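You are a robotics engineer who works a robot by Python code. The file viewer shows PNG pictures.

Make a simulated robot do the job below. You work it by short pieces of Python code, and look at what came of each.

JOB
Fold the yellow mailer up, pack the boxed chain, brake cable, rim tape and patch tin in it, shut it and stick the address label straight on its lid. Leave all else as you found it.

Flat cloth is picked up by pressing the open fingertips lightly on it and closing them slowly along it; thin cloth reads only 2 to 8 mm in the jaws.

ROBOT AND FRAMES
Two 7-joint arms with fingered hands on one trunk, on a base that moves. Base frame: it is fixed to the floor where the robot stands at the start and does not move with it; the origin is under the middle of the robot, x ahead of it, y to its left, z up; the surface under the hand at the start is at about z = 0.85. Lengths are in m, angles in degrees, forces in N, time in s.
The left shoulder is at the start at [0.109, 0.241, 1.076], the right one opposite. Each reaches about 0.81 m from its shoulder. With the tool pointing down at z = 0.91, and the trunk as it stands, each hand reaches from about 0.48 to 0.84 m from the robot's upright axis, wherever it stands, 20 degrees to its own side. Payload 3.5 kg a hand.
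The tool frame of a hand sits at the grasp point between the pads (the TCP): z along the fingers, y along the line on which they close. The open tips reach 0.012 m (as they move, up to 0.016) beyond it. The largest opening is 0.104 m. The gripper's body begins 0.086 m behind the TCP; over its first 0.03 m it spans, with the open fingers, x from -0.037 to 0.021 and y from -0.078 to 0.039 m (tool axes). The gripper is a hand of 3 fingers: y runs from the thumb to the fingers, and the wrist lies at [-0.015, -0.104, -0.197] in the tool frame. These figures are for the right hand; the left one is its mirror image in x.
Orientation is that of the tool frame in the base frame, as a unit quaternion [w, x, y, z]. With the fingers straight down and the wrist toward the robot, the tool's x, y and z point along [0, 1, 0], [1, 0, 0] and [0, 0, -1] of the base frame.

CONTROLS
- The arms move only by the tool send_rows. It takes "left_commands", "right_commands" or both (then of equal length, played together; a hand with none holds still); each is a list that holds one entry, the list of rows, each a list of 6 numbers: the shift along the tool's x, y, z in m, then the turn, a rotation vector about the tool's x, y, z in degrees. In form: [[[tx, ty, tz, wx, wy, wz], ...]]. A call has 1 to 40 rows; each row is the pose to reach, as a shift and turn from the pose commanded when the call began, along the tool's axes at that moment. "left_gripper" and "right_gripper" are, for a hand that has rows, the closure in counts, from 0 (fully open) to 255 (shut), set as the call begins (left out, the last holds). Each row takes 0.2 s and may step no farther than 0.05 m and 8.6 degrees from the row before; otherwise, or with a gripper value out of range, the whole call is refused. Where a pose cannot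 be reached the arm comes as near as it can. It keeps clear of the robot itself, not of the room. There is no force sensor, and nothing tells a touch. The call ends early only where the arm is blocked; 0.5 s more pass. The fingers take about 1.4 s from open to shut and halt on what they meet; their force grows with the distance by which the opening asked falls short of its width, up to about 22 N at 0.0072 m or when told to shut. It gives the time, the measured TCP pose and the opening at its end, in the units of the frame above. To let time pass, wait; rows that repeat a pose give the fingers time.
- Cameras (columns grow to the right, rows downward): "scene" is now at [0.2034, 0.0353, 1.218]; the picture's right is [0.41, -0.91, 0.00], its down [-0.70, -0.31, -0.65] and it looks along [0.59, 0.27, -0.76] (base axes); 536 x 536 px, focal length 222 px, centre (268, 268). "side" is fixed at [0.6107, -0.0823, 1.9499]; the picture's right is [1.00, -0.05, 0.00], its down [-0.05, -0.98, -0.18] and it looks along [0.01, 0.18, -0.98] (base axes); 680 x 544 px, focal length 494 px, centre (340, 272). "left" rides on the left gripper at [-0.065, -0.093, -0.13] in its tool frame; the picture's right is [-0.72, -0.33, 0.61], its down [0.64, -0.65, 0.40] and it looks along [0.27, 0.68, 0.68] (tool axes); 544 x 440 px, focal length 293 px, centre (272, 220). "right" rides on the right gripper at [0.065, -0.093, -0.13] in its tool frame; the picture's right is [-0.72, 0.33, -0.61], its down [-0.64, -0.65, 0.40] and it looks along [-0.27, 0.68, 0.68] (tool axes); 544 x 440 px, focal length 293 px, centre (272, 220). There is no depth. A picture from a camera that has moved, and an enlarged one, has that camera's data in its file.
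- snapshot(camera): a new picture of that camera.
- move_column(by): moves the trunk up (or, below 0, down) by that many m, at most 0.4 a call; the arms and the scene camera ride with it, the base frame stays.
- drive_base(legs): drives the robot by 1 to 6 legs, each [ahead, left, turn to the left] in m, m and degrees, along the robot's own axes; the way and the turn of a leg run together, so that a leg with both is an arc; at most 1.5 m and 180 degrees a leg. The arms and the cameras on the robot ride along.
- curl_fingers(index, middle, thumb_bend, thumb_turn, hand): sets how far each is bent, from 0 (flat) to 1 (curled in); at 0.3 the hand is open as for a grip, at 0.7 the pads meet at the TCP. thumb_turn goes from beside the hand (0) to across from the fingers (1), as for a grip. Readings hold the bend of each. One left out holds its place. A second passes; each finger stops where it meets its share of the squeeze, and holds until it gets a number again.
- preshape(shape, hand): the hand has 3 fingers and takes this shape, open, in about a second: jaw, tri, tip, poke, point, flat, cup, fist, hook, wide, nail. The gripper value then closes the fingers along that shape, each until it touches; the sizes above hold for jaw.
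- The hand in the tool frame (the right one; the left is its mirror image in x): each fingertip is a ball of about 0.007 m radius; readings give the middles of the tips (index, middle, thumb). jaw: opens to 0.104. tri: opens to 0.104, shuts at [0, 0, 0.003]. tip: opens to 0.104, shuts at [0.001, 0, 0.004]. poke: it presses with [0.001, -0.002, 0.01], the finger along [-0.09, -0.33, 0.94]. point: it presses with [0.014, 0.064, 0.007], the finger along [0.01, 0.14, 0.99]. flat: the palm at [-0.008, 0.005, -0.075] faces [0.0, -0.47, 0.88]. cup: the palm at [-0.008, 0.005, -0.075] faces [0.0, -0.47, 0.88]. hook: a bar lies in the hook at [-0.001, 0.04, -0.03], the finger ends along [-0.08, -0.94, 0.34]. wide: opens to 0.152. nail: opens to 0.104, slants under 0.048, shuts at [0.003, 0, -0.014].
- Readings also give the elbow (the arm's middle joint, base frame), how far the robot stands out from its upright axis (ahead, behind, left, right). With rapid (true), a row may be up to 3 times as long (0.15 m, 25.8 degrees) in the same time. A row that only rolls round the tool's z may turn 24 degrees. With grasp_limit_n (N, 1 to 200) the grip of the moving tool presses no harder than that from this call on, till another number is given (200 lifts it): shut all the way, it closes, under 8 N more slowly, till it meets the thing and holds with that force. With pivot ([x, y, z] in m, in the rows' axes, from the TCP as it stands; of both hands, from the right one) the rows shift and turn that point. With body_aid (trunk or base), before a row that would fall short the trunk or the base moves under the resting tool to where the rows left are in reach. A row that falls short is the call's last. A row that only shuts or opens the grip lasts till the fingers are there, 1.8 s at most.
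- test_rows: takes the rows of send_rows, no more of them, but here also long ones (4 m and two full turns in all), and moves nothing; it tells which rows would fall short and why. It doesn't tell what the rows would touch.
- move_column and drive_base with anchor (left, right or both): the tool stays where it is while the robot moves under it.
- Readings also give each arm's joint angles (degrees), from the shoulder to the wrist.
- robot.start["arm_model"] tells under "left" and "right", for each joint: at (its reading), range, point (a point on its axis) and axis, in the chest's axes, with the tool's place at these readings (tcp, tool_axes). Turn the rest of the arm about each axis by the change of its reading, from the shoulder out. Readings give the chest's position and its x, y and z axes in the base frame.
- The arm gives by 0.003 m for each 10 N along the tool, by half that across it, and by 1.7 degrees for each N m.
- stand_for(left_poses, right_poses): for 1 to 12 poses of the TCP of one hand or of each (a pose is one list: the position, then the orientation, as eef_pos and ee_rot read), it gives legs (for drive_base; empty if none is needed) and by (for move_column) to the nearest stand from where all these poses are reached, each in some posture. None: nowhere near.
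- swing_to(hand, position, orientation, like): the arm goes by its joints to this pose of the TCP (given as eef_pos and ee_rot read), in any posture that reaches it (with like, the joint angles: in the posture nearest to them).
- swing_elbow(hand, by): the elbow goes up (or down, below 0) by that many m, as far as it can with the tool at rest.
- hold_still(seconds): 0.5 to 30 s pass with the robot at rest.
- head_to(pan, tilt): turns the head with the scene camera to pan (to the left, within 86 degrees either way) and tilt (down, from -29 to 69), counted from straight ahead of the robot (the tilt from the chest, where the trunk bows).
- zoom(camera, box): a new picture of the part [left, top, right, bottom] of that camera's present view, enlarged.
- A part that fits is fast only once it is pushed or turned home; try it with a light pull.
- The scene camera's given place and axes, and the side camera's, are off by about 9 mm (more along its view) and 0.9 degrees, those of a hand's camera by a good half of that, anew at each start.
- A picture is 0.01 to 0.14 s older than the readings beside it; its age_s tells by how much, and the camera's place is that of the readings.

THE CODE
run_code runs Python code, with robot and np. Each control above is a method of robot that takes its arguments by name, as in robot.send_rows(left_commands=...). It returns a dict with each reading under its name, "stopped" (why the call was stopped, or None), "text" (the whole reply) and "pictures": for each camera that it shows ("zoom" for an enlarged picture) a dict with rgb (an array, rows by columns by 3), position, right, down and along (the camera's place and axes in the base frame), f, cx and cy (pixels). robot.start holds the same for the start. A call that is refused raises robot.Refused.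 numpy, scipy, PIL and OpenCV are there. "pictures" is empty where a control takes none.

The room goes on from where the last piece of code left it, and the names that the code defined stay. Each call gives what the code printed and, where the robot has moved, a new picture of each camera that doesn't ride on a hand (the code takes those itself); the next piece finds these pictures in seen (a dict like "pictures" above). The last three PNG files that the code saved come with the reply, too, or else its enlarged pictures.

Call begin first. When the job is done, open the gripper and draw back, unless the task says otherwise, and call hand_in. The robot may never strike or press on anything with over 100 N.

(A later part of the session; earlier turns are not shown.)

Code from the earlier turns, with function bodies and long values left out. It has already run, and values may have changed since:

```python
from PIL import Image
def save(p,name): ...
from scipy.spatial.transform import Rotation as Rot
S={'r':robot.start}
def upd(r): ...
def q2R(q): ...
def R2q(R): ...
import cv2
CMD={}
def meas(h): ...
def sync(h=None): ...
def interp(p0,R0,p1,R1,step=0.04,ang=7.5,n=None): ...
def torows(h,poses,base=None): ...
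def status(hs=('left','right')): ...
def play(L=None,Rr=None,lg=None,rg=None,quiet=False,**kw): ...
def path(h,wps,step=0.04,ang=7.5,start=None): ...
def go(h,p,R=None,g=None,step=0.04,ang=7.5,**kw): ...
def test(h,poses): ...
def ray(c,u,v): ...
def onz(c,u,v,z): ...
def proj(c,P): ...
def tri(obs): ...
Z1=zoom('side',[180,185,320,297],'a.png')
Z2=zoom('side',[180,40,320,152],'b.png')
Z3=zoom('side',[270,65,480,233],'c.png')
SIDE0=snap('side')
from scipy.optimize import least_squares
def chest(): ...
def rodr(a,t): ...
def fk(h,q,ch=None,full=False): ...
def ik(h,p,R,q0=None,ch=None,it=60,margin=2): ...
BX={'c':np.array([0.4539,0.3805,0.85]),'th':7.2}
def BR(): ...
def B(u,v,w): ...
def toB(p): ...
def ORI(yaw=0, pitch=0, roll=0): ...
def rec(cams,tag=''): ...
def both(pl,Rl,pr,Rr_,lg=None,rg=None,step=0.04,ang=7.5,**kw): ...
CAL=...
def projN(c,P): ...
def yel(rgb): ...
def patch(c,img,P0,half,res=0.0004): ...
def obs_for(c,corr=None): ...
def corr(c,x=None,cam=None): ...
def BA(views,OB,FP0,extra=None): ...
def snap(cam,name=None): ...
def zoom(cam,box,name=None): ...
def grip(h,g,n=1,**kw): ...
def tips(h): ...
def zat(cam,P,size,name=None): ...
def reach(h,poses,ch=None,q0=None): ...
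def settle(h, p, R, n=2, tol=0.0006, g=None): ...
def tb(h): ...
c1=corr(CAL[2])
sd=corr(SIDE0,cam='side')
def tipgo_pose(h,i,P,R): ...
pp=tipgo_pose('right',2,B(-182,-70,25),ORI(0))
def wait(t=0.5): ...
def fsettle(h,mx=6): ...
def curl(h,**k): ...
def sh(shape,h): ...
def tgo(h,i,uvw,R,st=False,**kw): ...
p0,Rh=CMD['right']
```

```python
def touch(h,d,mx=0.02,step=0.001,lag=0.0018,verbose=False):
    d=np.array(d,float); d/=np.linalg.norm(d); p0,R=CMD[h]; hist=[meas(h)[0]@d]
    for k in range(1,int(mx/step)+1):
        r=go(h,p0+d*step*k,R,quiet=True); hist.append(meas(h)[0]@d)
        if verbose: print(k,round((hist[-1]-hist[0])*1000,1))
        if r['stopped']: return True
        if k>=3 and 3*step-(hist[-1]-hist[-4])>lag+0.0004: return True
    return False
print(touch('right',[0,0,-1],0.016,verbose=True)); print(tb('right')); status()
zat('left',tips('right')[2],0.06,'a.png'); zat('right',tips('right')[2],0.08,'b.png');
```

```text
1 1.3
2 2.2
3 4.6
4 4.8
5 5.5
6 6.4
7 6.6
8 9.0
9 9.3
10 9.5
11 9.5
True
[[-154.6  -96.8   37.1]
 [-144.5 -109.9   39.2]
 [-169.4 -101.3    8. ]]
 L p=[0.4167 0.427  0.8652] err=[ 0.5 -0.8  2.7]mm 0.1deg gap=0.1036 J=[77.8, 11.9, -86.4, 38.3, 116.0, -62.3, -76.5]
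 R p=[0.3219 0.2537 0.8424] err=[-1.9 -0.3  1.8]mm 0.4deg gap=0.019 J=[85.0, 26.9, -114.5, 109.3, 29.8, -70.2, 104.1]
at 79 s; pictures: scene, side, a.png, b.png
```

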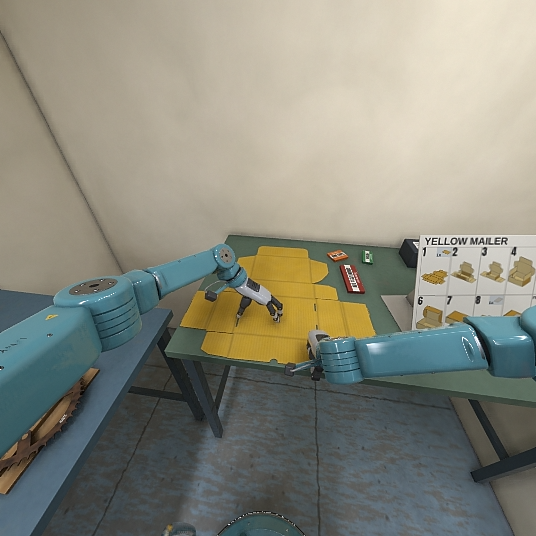

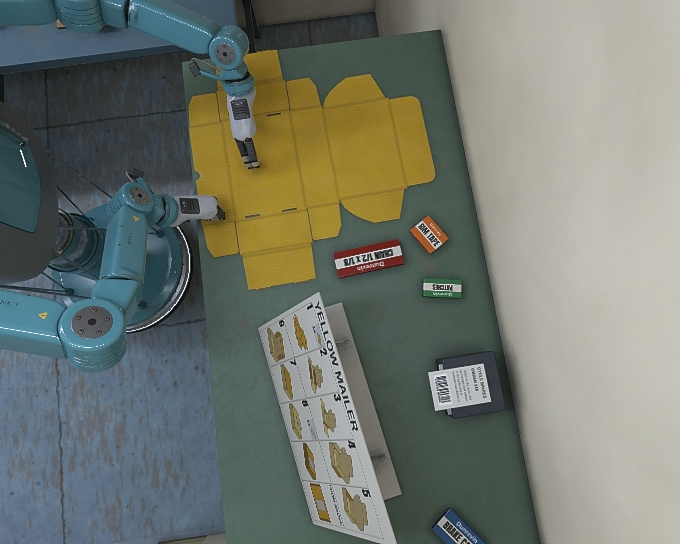

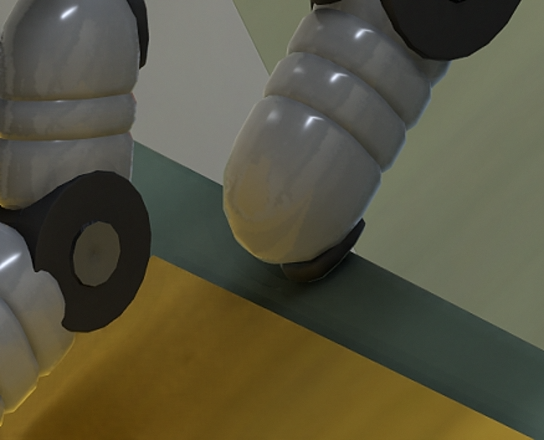

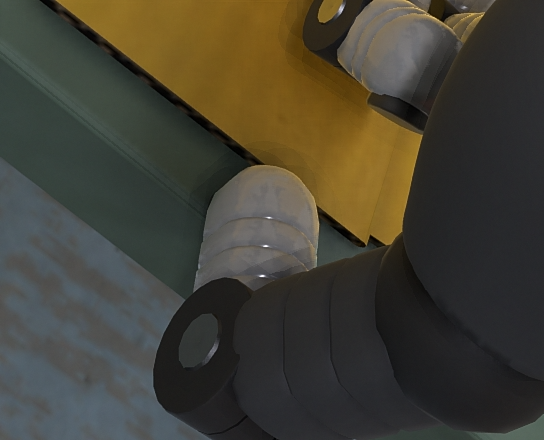

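```python
def rel(h,d,**kw):
    p,R=CMD[h]; return go(h,p+BR()@np.array(d,float)/1000,R,**kw)
print(S['r']['chest position'])
rel('left',(0,0,-2))
ims=[]
T0=tips('right')[2]+[0.008,0,0]
for k in range(4):
    rel('right',(3,0,0),quiet=True,step=0.0015); print(tb('right')[2],S['r']['right_fingertips'][2],tb('left')[:,2])
    ims.append(zat('left',T0,0.06)['rgb']); ims.append(zat('right',T0,0.06)['rgb'])
def mont(ims,cols,name='a.png'):
    ims=[i['rgb'] if isinstance(i,dict) else i for i in ims]
    H=max(i.shape[0] for i in ims); Wd=max(i.shape[1] for i in ims)
    ims=[np.pad(i,((0,H-i.shape[0]),(0,Wd-i.shape[1]),(0,0))) for i in ims]
    while len(ims)%cols: ims.append(np.zeros_like(ims[0]))
    Image.fromarray(np.vstack([np.hstack(ims[i:i+cols]) for i in range(0,len(ims),cols)])).save(name)
mont(ims[0::2]+ims[1::2],4)
```

```text
[-0.1118, 0.2855, 1.2302]
 L p=[0.4167 0.4268 0.865 ] err=[ 0.5 -1.   4.5]mm 0.3deg gap=0.1036 J=[77.8, 11.9, -86.3, 38.3, 116.0, -62.2, -76.6]
[-167.7  -98.     8.1] [0.001, -0.0294, -0.0146] [10.5 10.  11. ]
[-165.4  -98.9    7.7] [0.001, -0.0294, -0.0146] [10.9 10.4 11.4]
[-162.6  -98.5    8.1] [0.001, -0.0294, -0.0146] [10.  11.4 10.7]
[-160.6  -98.1    7.7] [0.001, -0.0294, -0.0146] [10.7 11.1 11.2]
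at 82 s; pictures: scene, side
```

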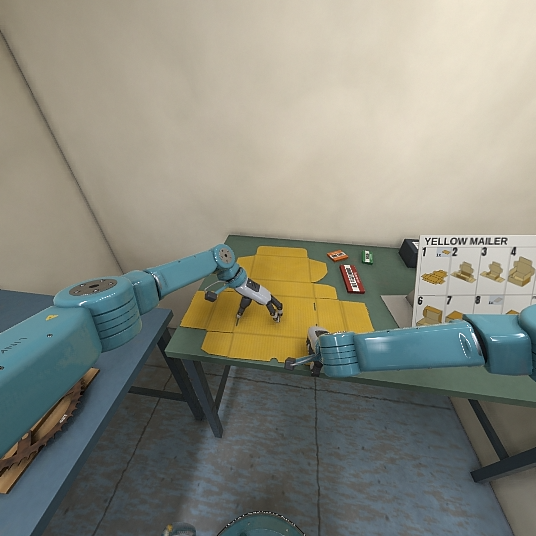

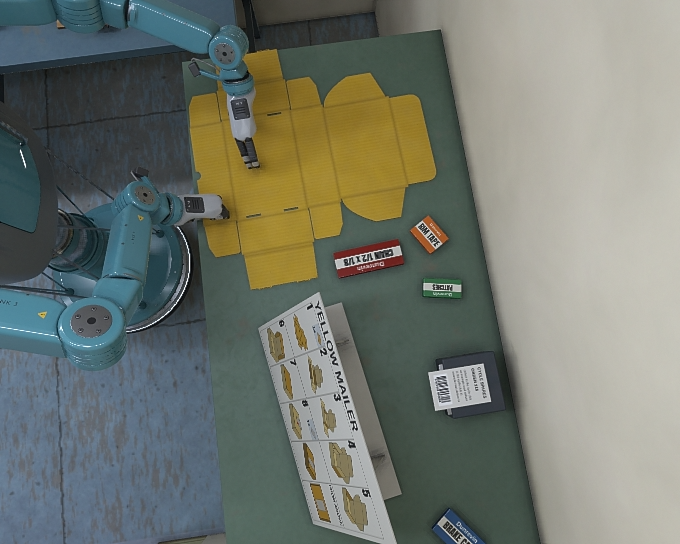

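View /workdir/runs/start0/a.png

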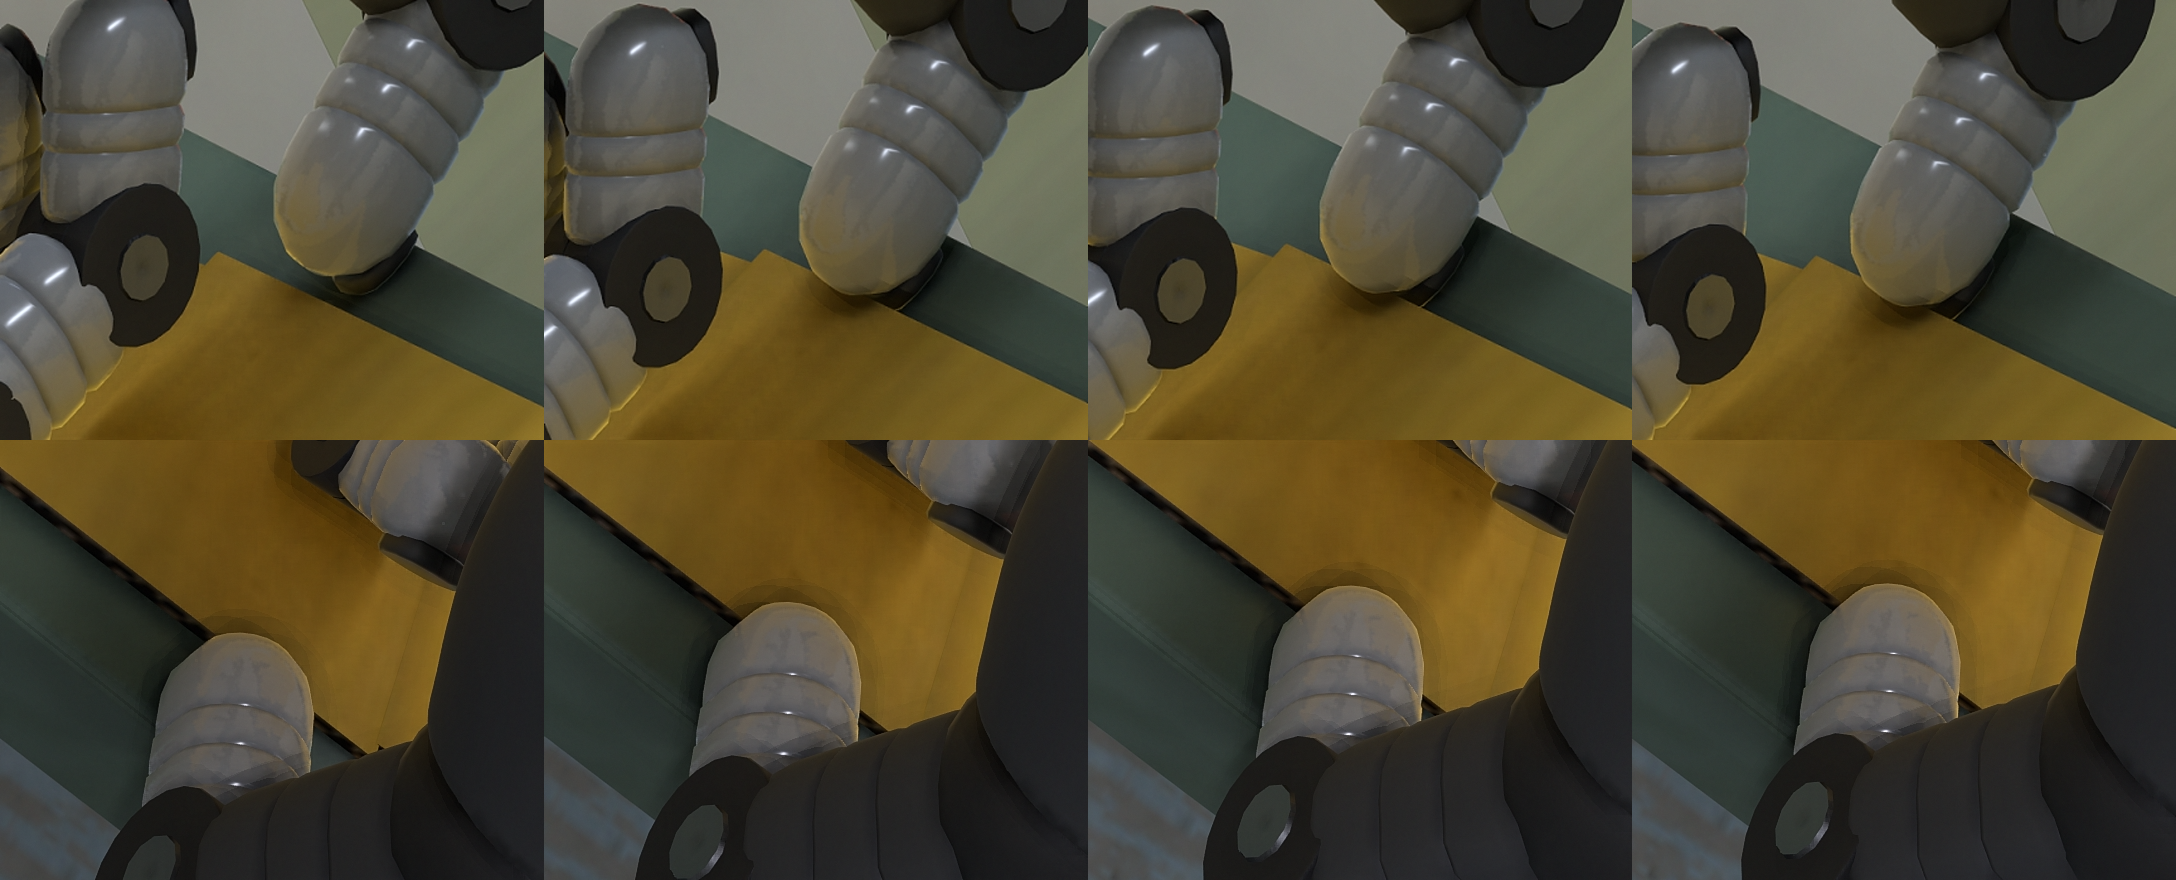

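```python
ims=[]
for d in ((0,0,5),(1,0,6),(2,0,7)):
    rel('right',d,quiet=True,step=0.002); print(tb('right')[2])
    ims.append(zat('left',tips('right')[2]+[0.008,0,-0.005],0.09)['rgb']); ims.append(zat('right',tips('right')[2]+[0.008,0,-0.005],0.09)['rgb'])
mont(ims[0::2]+ims[1::2],3)
```

```text
[-158.8  -99.2   10. ]
[-156.5 -101.1   16.3]
[-155.4 -100.7   22.8]
at 86 s; pictures: scene, side, a.png
```

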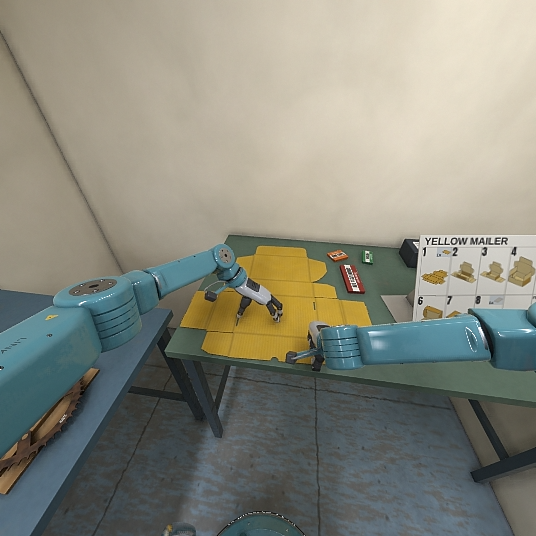

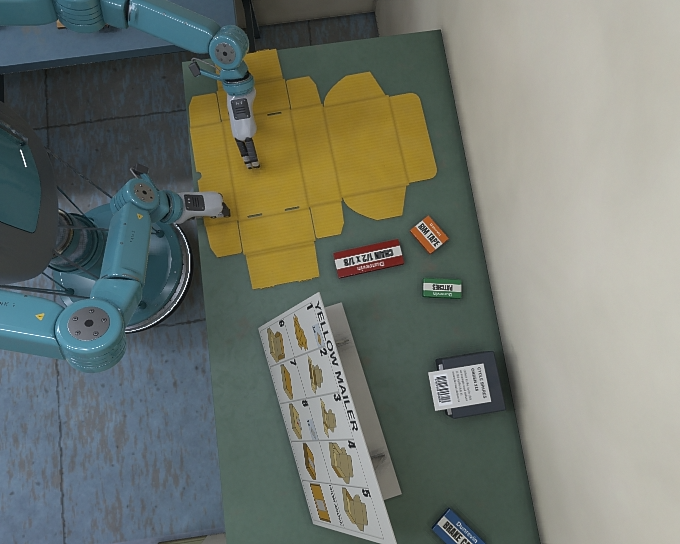

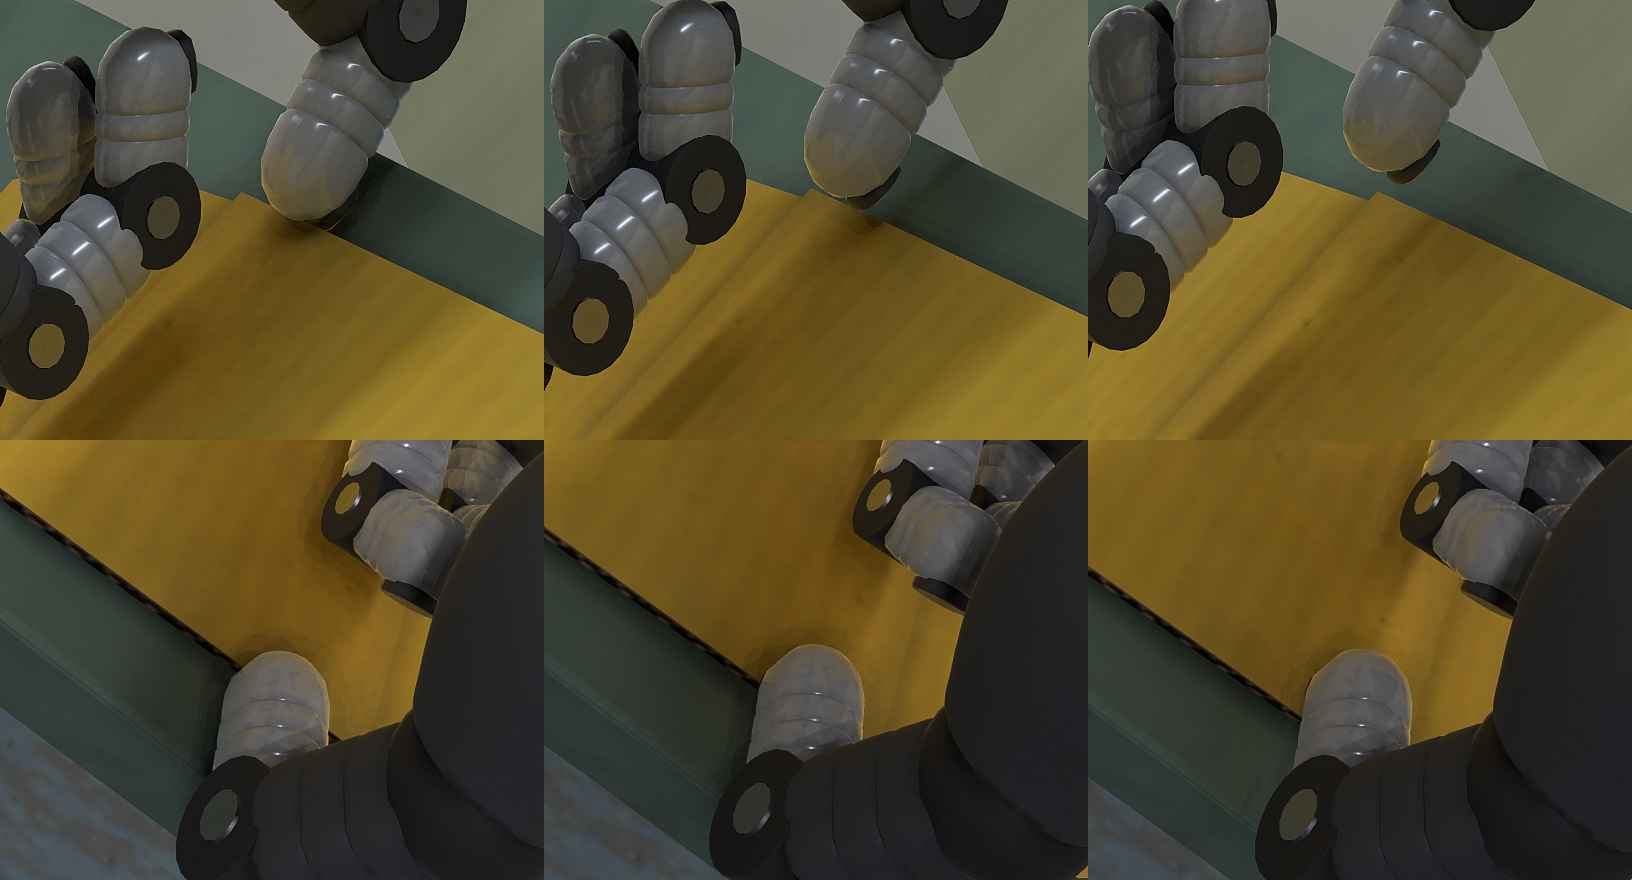

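```python
PTS={
'botFR':(Z1,271,176),'botBR':(Z1,617,118),'botFL':(Z2,200,397),'botBL':(Z2,535,342),
'frontTopR':(Z1,108,200),'earFR_t':(Z1,113,201),'earFR_o1':(Z1,134,305),'earFR_o2':(Z1,166,352),'earFR_o3':(Z1,281,333),'earFR_o4':(Z1,286,325),'earFR_h':(Z1,266,175),
'sideR_F':(Z1,293,340),'sideR_B':(Z1,644,281),'spF':(Z1,303,340),'innR_F':(Z1,333,510),'innR_B':(Z1,659,453),'spineF':(Z1,305,353),'spineB':(Z1,639,297),
'tabR1r':(Z1,369,504),'tabR1a':(Z1,375,510),'tabR1b':(Z1,436,499),'tabR2a':(Z1,560,477),'tabR2b':(Z1,621,466),
'slotR1a':(Z1,315,153),'slotR1b':(Z1,316,162),'slotR1c':(Z1,387,150),'slotR2a':(Z1,497,123),'slotR2c':(Z1,568,119),
'sideL_F':(Z2,178,247),'sideL_B':(Z2,509,194),'innL_F':(Z2,170,95),'innL_B':(Z2,470,47),
'slotL1a':(Z2,246,394),'slotL1c':(Z2,316,390),'earBL1':(Z2,626,182),'earBL2':(Z2,659,223),
'lidhL':(Z3,172,141),'lidhR':(Z3,228,436),'backTopL':(Z3,168,131),'backTopR':(Z3,226,447),'lidfL':(Z3,384,107),'lidfR':(Z3,443,399),
'tuckL':(Z3,485,122),'tuckR':(Z3,535,352),'tuckLs':(Z3,455,101),'tuckRs':(Z3,515,380),'dustL1':(Z3,247,41),'dustL2':(Z3,324,29),'dustL3':(Z3,374,107),'dustR1':(Z3,339,511),'dustR2':(Z3,420,497),'dustR3':(Z3,435,402),'dc1':(Z3,178,110),'dc2':(Z3,200,78),'dc3':(Z3,222,58)}
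for k,(c,u,v) in PTS.items(): print(k,np.round(toB(onz(corr(c,cam='side'),u,v,0.852))[:2],1),end='; ')
BX0=dict(BX)
TAB=[onz(corr(c,cam='side'),u,v,0.85) for c,u,v in ((Z2,10,108),(Z1,114,540),(SIDE0,226,540),(SIDE0,441,30))]
tgo('right',2,(-170,-150,120),ORI(0))
rel('left',(0,0,40))
sh('wide','left'); print(S['r']['left_fingertips'],S['r']['left_bend'])
zat('scene',meas('left')[0],0.3,'a.png');
zoom('side',[240,255,320,300],'b.png');
```

```text
botFR [ -82.6 -124.2]; botBR [  83.2 -124.7]; botFL [-82.9 124.5]; botBL [ 83.4 124.4]; frontTopR [-160.1 -122.3]; earFR_t [-157.8 -123.2]; earFR_o1 [-154.5 -174.9]; earFR_o2 [-142.7 -199.8]; earFR_o3 [ -88.5 -200.2]; earFR_o4 [ -85.7 -196.8]; earFR_h [ -84.9 -123.3]; sideR_F [ -83.5 -204.5]; sideR_B [  82.7 -205.3]; spF [ -78.9 -205.3]; innR_F [ -76.5 -287.1]; innR_B [  76.1 -287.1]; spineF [ -78.8 -211.6]; spineB [  79.2 -212.4]; tabR1r [ -59.8 -287.2]; tabR1a [ -57.4 -290.5]; tabR1b [ -28.9 -290.3]; tabR2a [  29.1 -290.2]; tabR2b [  57.8 -290. ]; slotR1a [ -60.5 -116.7]; slotR1b [ -60.7 -121.1]; slotR1c [ -26.7 -121.2]; slotR2a [  26.7 -117.2]; slotR2c [  60.2 -121.2]; sideL_F [-83.  205.5]; sideL_B [ 83.1 204.9]; innL_F [-76.  288.1]; innL_B [ 76.3 287.9]; slotL1a [-60.5 122.1]; slotL1c [-26.4 118.2]; earBL1 [141.6 201.1]; earBL2 [154.1 176.3]; lidhL [161.8 115.3]; lidhR [ 163.  -115.4]; backTopL [160.2 123.6]; backTopR [ 160.2 -123.2]; lidfL [321.1 114.5]; lidfR [ 319.7 -115.1]; tuckL [392.4  89.6]; tuckR [392. -92.]; tuckLs [373.9 110. ]; tuckRs [ 373.4 -110.2]; dustL1 [230.5 184.7]; dustL2 [289.  184.2]; dustL3 [313.9 115.8]; dustR1 [ 230.8 -183.6]; dustR2 [ 289.3 -183.6]; dustR3 [ 313.6 -116.3]; dc1 [170.4 138.9]; dc2 [190.8 161.4]; dc3 [209.7 174.4];  R p=[0.3268 0.2053 0.9558] err=[-1.4  1.4  0.4]mm 0.3deg gap=0.0192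 J=[99.8, 40.2, -110.2, 124.0, 43.3, -73.6, 95.6]
 L p=[0.4171 0.427  0.9001] err=[ 0.9 -0.8 -0.4]mm 0.3deg gap=0.1041 J=[81.1, 15.0, -85.8, 45.1, 114.5, -63.8, -70.8]
[[-0.0063, 0.0815, -0.0139], [0.0115, 0.0832, -0.0137], [0.0, -0.083, -0.0149]] [0.14, 0.16, 0.0, 1.0]
at 89 s; pictures: scene, side, a.png, b.png
```

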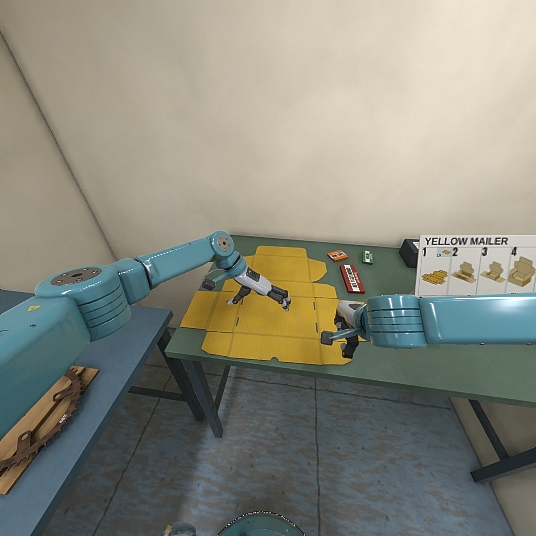

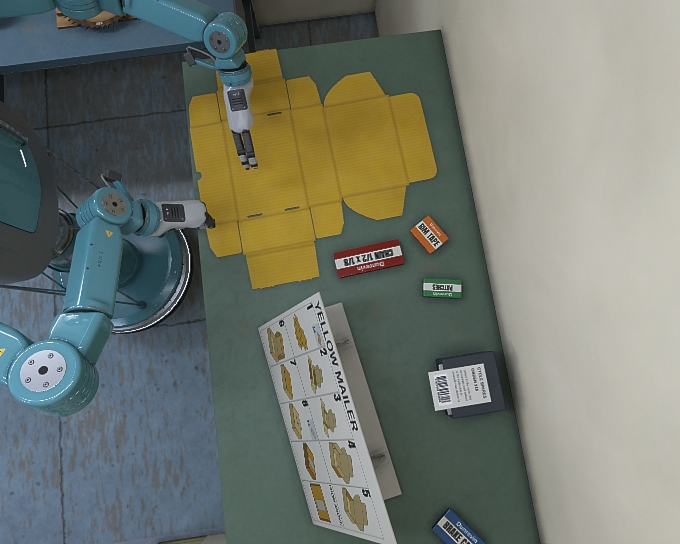

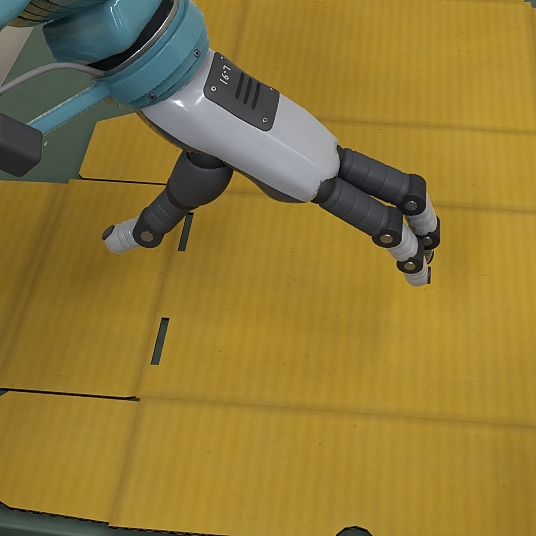

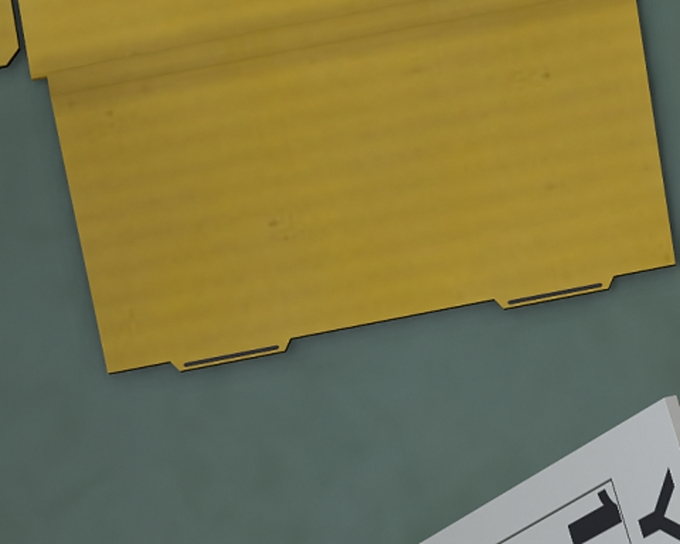

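```python
PAN={}
def addp(n,parent,poly,h0,ax): PAN[n]=dict(parent=parent,poly=np.array([[a,b,0.] for a,b in poly]),h0=np.array([*h0,0.]),ax=np.array([*ax,0.]))
addp('bot',None,[(-83,-124.5),(83,-124.5),(83,124.5),(-83,124.5)],(0,0),(1,0))
addp('F','bot',[(-83,-123),(-83,123),(-160,123),(-160,12),(-151,8),(-148,0),(-151,-8),(-160,-12),(-160,-123)],(-83,0),(0,1))
addp('K','bot',[(83,-123.4),(162,-123.4),(162,123.4),(83,123.4)],(83,0),(0,-1))
addp('lid','K',[(162,-115),(320.4,-115),(320.4,115),(162,115)],(162,0),(0,-1))
addp('tuck','lid',[(320.4,-110),(373.6,-110),(386.5,-104.5),(392,-91),(392,91),(386.5,104.5),(373.6,110),(320.4,110)],(320.4,0),(0,-1))
for s_,n in ((1,'L'),(-1,'R')):
    ear=[(85,123),(85.7,196.8),(88.5,200.2),(142.2,200.3),(154.3,175.5),(157.8,123)]
    addp('eF'+n,'F',[(-a,s_*b) for a,b in ear],(0,s_*122.5),(s_,0))
    addp('eK'+n,'K',[(a,s_*b) for a,b in ear],(0,s_*122.5),(s_,0))
    addp('S'+n,'bot',[(-83,s_*124.5),(83,s_*124.5),(83,s_*205),(-83,s_*205)],(0,s_*124.5),(s_,0))
    addp('sp'+n,'S'+n,[(-79,s_*205),(79,s_*205),(79,s_*212),(-79,s_*212)],(0,s_*205),(s_,0))
    addp('I'+n,'sp'+n,[(a,s_*b) for a,b in [(-79,212),(79,212),(76.3,287.5),(60,287.5),(57.6,290.5),(29,290.5),(26.6,287.5),(-26.6,287.5),(-29,290.5),(-57.6,290.5),(-60,287.5),(-76.3,287.5)]],(0,s_*212),(s_,0))
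    addp('d'+n,'lid',[(a,s_*b) for a,b in [(163,115),(164.5,127),(170.4,139),(179,151),(190.8,161.4),(209.7,174.4),(230.6,184),(289,184),(313.8,116)]],(0,s_*115),(s_,0))
ST={k:0. for k in PAN if k!='bot'}; ST.update(x=BX['c'][0]*1000,y=BX['c'][1]*1000,th=BX['th'],pit=0.,rol=0.,z=852.)
def ptf(st):
    T={}
    R=Rot.from_euler('ZYX',[st['th'],st['pit'],st['rol']],degrees=True).as_matrix()
    T['bot']=(R,np.array([st['x'],st['y'],st['z']]))
    for n,p in PAN.items():
        if n=='bot': continue
        Rp,tp=T[p['parent']]; Ri=rodr(p['ax'],np.radians(st[n])); T[n]=(Rp@Ri,tp+Rp@(p['h0']-Ri@p['h0']))
    return T
def PP(n,u,v,w=0,st=None):
    R,t=ptf(st or ST)[n]; return (R@np.array([u,v,w],float)+t)/1000
def polys(st):
    T=ptf(st); return {n:(p['poly']@T[n][0].T+T[n][1])/1000 for n,p in PAN.items()}
def overlay(c,st=None,marks=None):
    im=np.ascontiguousarray(c['rgb'].copy())
    for n,P in polys(st or ST).items():
        uv,w=projN(c,P)
        if w.min()>0.02: cv2.polylines(im,[np.round((uv-0.5)*16).astype(np.int32)],True,(255,0,255),1,cv2.LINE_AA,4)
    for m in (marks if marks is not None else []):
        uv=proj(c,m)-0.5; cv2.circle(im,(int(uv[0]),int(uv[1])),3,(255,0,0),1)
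    return im
def ymask(rgb):
    hsv=cv2.cvtColor(cv2.GaussianBlur(rgb,(3,3),0.6),cv2.COLOR_RGB2HSV)
    m=((hsv[...,0]>=15)&(hsv[...,0]<=32)&(hsv[...,1]>125)&(hsv[...,2]>45)).astype(np.uint8)
    return cv2.morphologyEx(m,cv2.MORPH_OPEN,np.ones((2,2),np.uint8))
from scipy.ndimage import map_coordinates
def fit(cams,free,st=None,scales=(12,5,2),verbose=True):
    st=dict(st or ST); sds=[]
    for c in cams:
        m=ymask(c['rgb']); m=cv2.morphologyEx(m,cv2.MORPH_CLOSE,np.ones((3,3),np.uint8))
        sds.append(np.where(m>0,-(cv2.distanceTransform(m,cv2.DIST_L2,5)-0.5),cv2.distanceTransform(1-m,cv2.DIST_L2,5)-0.5))
    names=[];loc=[]
    for n,p in PAN.items():
        Q=p['poly']
        for a,b in zip(Q,np.roll(Q,-1,0)):
            k=max(1,int(np.linalg.norm(b-a)/4))
            for j in range(k): names.append(n); loc.append(a+(b-a)*(j+.5)/k)
    names=np.array(names); loc=np.array(loc); idx={n:np.where(names==n)[0] for n in PAN}
    def world(st):
        T=ptf(st); o=np.zeros_like(loc)
        for n,i in idx.items(): o[i]=(loc[i]@T[n][0].T+T[n][1])/1000
        return o
    for sc in scales:
        Wd=world(st); sel=[]
        for c in cams:
            H,W_=c['rgb'].shape[:2]; M=np.zeros((H,W_),np.uint8)
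            for n,P in polys(st).items():
                uv,w=projN(c,P)
                if w.min()>0.02: cv2.fillPoly(M,[np.round((uv-0.5)*16).astype(np.int32)],1,8,4)
            uv,w=projN(c,Wd); k=max(3,int(0.004*c['f']/np.median(w))|1)
            M=cv2.morphologyEx(M,cv2.MORPH_CLOSE,np.ones((k,k),np.uint8)); D=cv2.distanceTransform(M,cv2.DIST_L2,3)
            ok=(w>0.03)&(uv[:,0]>4)&(uv[:,0]<W_-4)&(uv[:,1]>4)&(uv[:,1]<H-4)
            d=np.full(len(uv),99.); d[ok]=D[uv[ok,1].astype(int),uv[ok,0].astype(int)]
            sel.append((np.where(d<2.1)[0],np.clip(np.median(w)/c['f']*1000,0.7,9)))
        x0=np.array([st[k] for k in free])
        def res(x):
            s2=dict(st); s2.update(zip(free,x)); Wd=world(s2); o=[]
            for c,sd,(i,mm) in zip(cams,sds,sel):
                uv,w=projN(c,Wd[i]); o.append(map_coordinates(sd,[uv[:,1]-.5,uv[:,0]-.5],order=1,mode='nearest')*mm)
            return np.concatenate(o+[(x-x0)*0.02])
        s=least_squares(res,x0,loss='cauchy',f_scale=sc*0.5,diff_step=None,max_nfev=40); st.update(zip(free,map(float,s.x)))
    if verbose: print({k:round(st[k],1) for k in free},'inl',round((np.abs(s.fun)<1.5).mean(),2))
    return st
def setframe():
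    BX['c']=np.array([ST['x']/1000,ST['y']/1000,0.85]); BX['th']=ST['th']
def views(size=0.7,P=None):
    P=B(40,0,40) if P is None else P
    return [zat('side',P,size*1.15),zat('scene',P,size)]
def look(free=None,cams=None,size=0.7,name='a.png',raw=False,P=None,**kw):
    global V
    V=views(size,P)+[snap(c) for c in (cams or [])]
    if free: ST.update(fit(V,free,**kw))
    mont([v['rgb'] if raw else overlay(v) for v in V],2,name)
look(['x','y','th']); setframe()
```

```text
{'x': 452.9, 'y': 372.0, 'th': 8.2} inl 0.69
at 89 s; pictures: a.png
```

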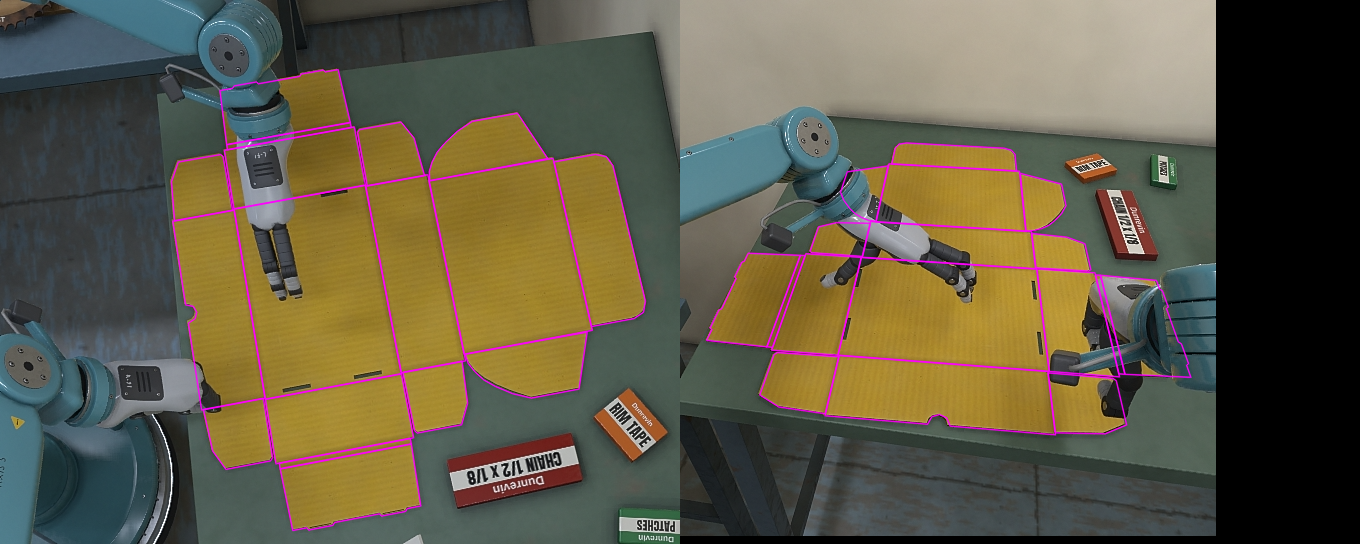

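```python
P,e=tri([(corr(CAL[2]),157,286),(corr(SIDE0,cam='side'),237,35)]); print('blue corner',P,toB(P),e)
zb=P[2]; print([np.round(toB(onz(corr(CAL[2]),u,v,zb))) for u,v in ((43,497),(86,348),(10,466))])
go('left',B(0,130,110),ORI(-40,10))
sh('point','left'); sh('point','right'); print(S['r']['left_fingertips'],S['r']['right_fingertips'],S['r']['right_bend'])
def tboth(uvwl,Rl,uvwr,Rr_,il=0,ir=0,**kw):
    a=tipgo_pose('left',il,B(*uvwl),Rl); b=tipgo_pose('right',ir,B(*uvwr),Rr_); return both(*a,*b,**kw)
tboth((50,105,100),ORI(0,25),(50,-105,100),ORI(0,25))
tboth((50,105,16),ORI(0,25),(50,-105,16),ORI(0,25))
print(touch('left',[0,0,-1],0.014),tb('left')[0],touch('right',[0,0,-1],0.014),tb('right')[0]); status()
look(raw=True,size=0.6)
```

```text
blue corner [0.3913 0.7064 0.8486] [-13.0933 339.7356  -1.3681] [array([-1.9, -0.9]), array([0.4, 2.7])]
[array([-477.,  364.,   -1.]), array([-218.,  439.,   -1.]), array([-438.,  450.,   -1.])]
 L p=[0.4336 0.5007 0.9615] err=[-0.7  0.   1.5]mm 0.1deg gap=0.1517 J=[91.7, 40.7, -100.5, 86.4, 76.8, -30.1, 14.2]
[[-0.0138, 0.0632, 0.0005], [0.0103, -0.0071, -0.058], [-0.0164, 0.0299, -0.0277]] [[0.0137, 0.0621, -0.0006], [-0.01, -0.0067, -0.0568], [0.0182, 0.0308, -0.0267]] [0.29, 1.0, 1.0, 0.87]
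 L p=[0.4284 0.4868 0.926 ] err=[-0.  -1.7  2.3]mm 0.4deg gap=0.0 J=[69.1, 34.3, -86.8, 101.4, 2.7, -68.2, 87.0]
 R p=[0.4628 0.256  0.9227] err=[-1.1  2.3 -0.5]mm 0.2deg gap=0.0957 J=[88.3, 27.7, -112.1, 98.4, 9.5, -65.2, 105.2]
 L p=[0.4288 0.486  0.84  ] err=[ 0.4 -2.5  0.3]mm 0.2deg gap=0.0 J=[61.1, 30.0, -89.3, 89.2, -7.9, -60.2, 94.0]
 R p=[0.4621 0.2531 0.8385] err=[-1.8 -0.6 -0.7]mm 0.2deg gap=0.0957 J=[78.2, 23.2, -114.7, 86.3, -0.5, -60.4, 112.2]
True [ 51.2 106.    8.8] True [  48.3 -105.5   10. ]
 L p=[0.4299 0.4881 0.8327] err=[ 1.5 -0.4  5. ]mm 0.5deg gap=0.0961 J=[61.1, 29.4, -90.5, 87.4, -8.9, -59.2, 96.0]
 R p=[0.4624 0.2533 0.8329] err=[-1.5 -0.4  2.7]mm 0.2deg gap=0.0959 J=[77.1, 22.8, -114.4, 84.9, -1.6, -59.8, 112.7]
at 111 s; pictures: scene, side, a.png
```

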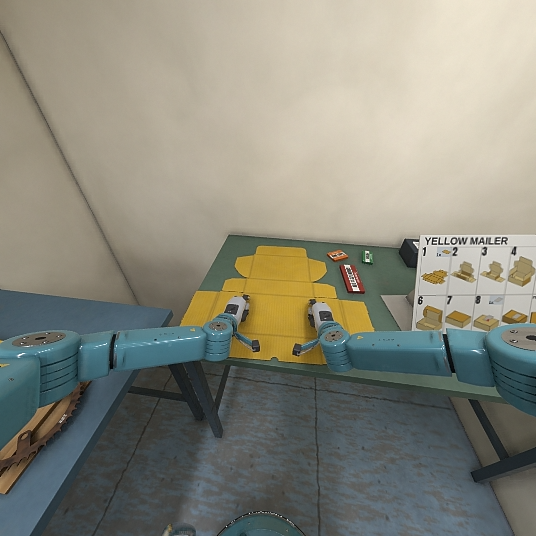

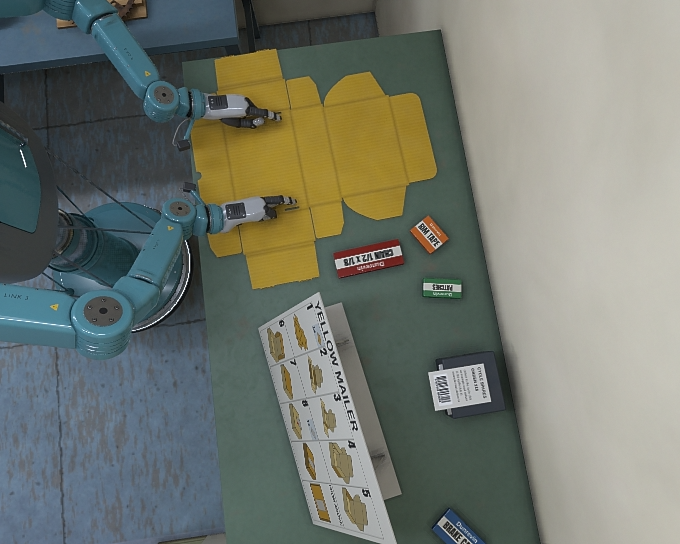

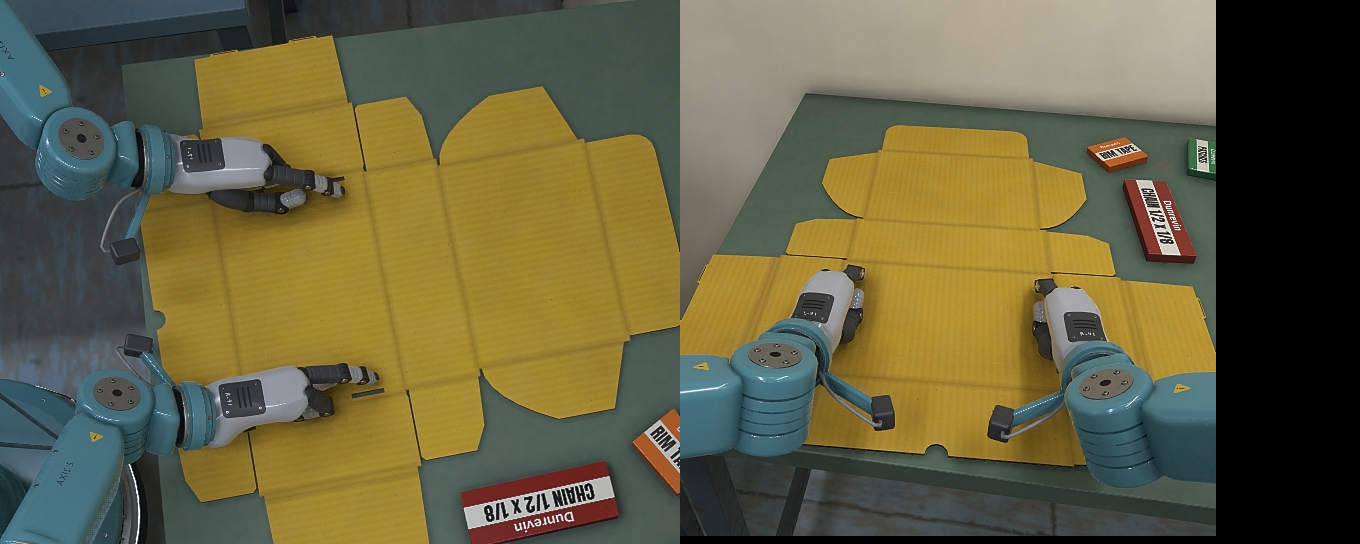

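```python
def rboth(dl,dr=None,**kw):
    dr=dl if dr is None else dr
    (pl,Rl),(pr,Rr_)=CMD['left'],CMD['right']
    return both(pl+BR()@np.array(dl,float)/1000,Rl,pr+BR()@np.array(dr,float)/1000,Rr_,**kw)
rboth((0,0,2),(0,0,0),quiet=True)
t0=tips('left')[0],tips('right')[0]
rboth((-62,-3,0),(-66,-3,0),step=0.005)
d=(tips('left')[0]-t0[0]+tips('right')[0]-t0[1])/2*1000; print(d)
ST['x']+=d[0]; ST['y']+=d[1]
look(['x','y','th']); setframe()
```

```text
L p=[0.3683 0.4759 0.8332] err=[ 0.8 -0.8  3.5]mm 0.4deg gap=0.0961 J=[57.2, 33.9, -92.0, 101.4, -13.1, -69.3, 97.4]
 R p=[0.3991 0.2414 0.8326] err=[0.1 0.1 2.4]mm 0.1deg gap=0.0001 J=[75.9, 27.8, -116.5, 100.5, -5.7, -71.5, 114.6]
[-61.8783 -12.559   -0.5467]
{'x': 452.9, 'y': 372.1, 'th': 8.2} inl 0.7
at 115 s; pictures: scene, side, a.png
```

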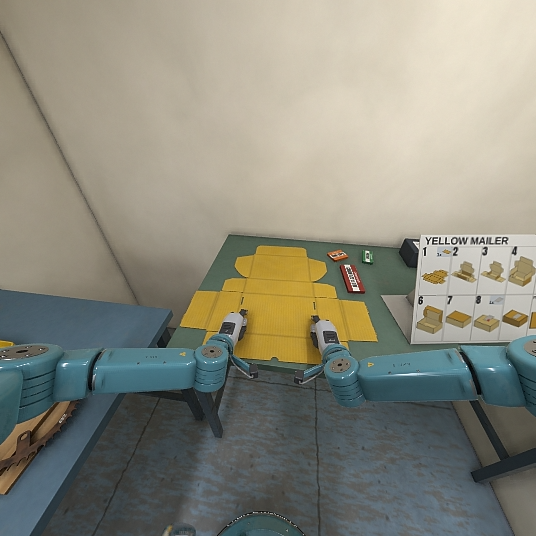

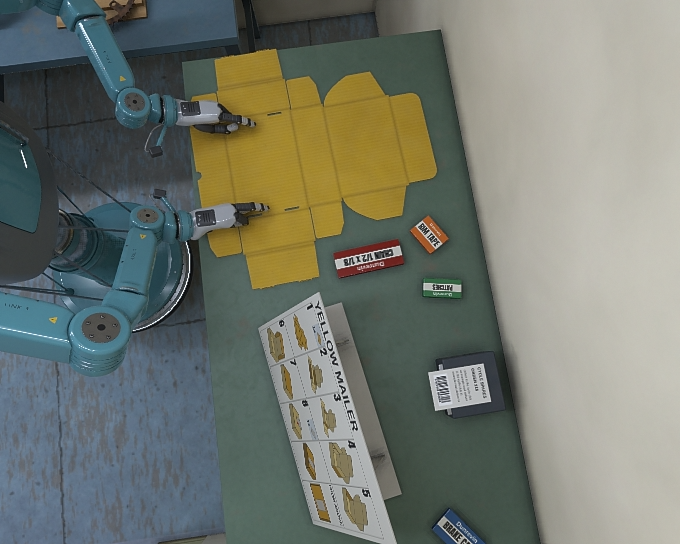

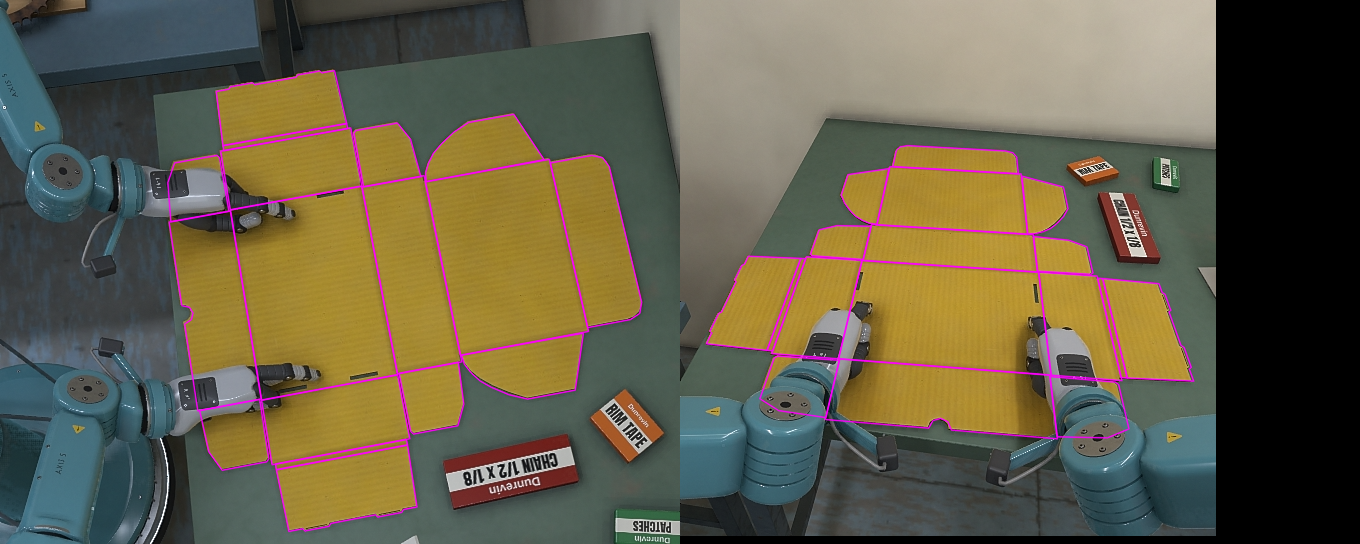

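```python
rboth((0,0,60))
for h in ('left','right'): sh('nail',h)
play(L=[CMD['left']]*3,Rr=[CMD['right']]*3,lg=150,rg=150,quiet=True); fsettle('left'); fsettle('right')
print(S['r']['left_fingertips'],S['r']['right_fingertips'])
tboth((170,172,60),ORI(0,-8),(170,-172,60),ORI(0,-8))
tboth((170,172,14),ORI(0,-8),(170,-172,14),ORI(0,-8),step=0.02)
print(tb('left'),tb('right'))
print(touch('left',[0,0,-1],0.014),tb('left')[0],touch('right',[0,0,-1],0.014),tb('right')[0]); status()
mont([zat('left',tips('left')[0],0.1),zat('right',tips('right')[0],0.1)],2)
```

```text
L p=[0.368  0.4761 0.8912] err=[ 0.5 -0.6  1.5]mm 0.2deg gap=0.0961 J=[62.4, 36.8, -89.8, 110.7, -5.9, -74.8, 92.1]
 R p=[0.3979 0.2419 0.8907] err=[-1.1  0.6  0.5]mm 0.1deg gap=0.0001 J=[83.1, 30.9, -115.0, 109.7, 1.1, -74.9, 110.5]
[[-0.0017, 0.028, -0.0146], [0.009, -0.0044, -0.0474], [-0.0021, -0.0293, -0.015]] [[0.0015, 0.0296, -0.0144], [-0.0083, -0.0033, -0.0466], [0.0002, -0.029, -0.0146]]
 L p=[0.5378 0.5522 0.9003] err=[-29.2 -11.8   0.9]mm 5.0deg gap=0.0424 J=[82.3, 2.6, -79.1, 15.3, 66.0, -46.7, 18.5]
 R p=[0.578  0.2253 0.8956] err=[-37.    5.2  -4.3]mm 5.4deg gap=0.043 J=[85.0, 0.3, -103.9, 16.1, 88.3, -42.4, 21.2]
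 L p=[0.5377 0.5513 0.8953] err=[-29.3 -12.7  41.9]mm 4.5deg gap=0.0424 J=[82.3, 1.3, -78.4, 12.5, 66.8, -46.3, 16.4]
 R p=[0.578  0.2238 0.8902] err=[-37.    3.7  36.3]mm 5.4deg gap=0.043 J=[83.9, -2.4, -102.3, 10.1, 89.9, -42.3, 16.6]
[[138.3 163.5  58.2]
 [108.  174.2  92.9]
 [ 81.1 163.2  62. ]] [[ 132.8 -163.    53.3]
 [ 101.5 -173.1   86.9]
 [  74.3 -164.6   56.1]]
False [133.9 164.3  43.3] True [ 130.3 -162.1   46.9]
 L p=[0.5332 0.5514 0.8804] err=[-33.8 -12.6  41. ]mm 4.3deg gap=0.0424 J=[80.7, 0.9, -78.1, 11.8, 66.2, -44.7, 16.4]
 R p=[0.5754 0.2244 0.8838] err=[-39.6   4.3  38.9]mm 5.6deg gap=0.043 J=[83.4, -0.9, -102.9, 13.5, 88.1, -41.4, 19.6]
at 140 s; pictures: scene, side, a.png
```

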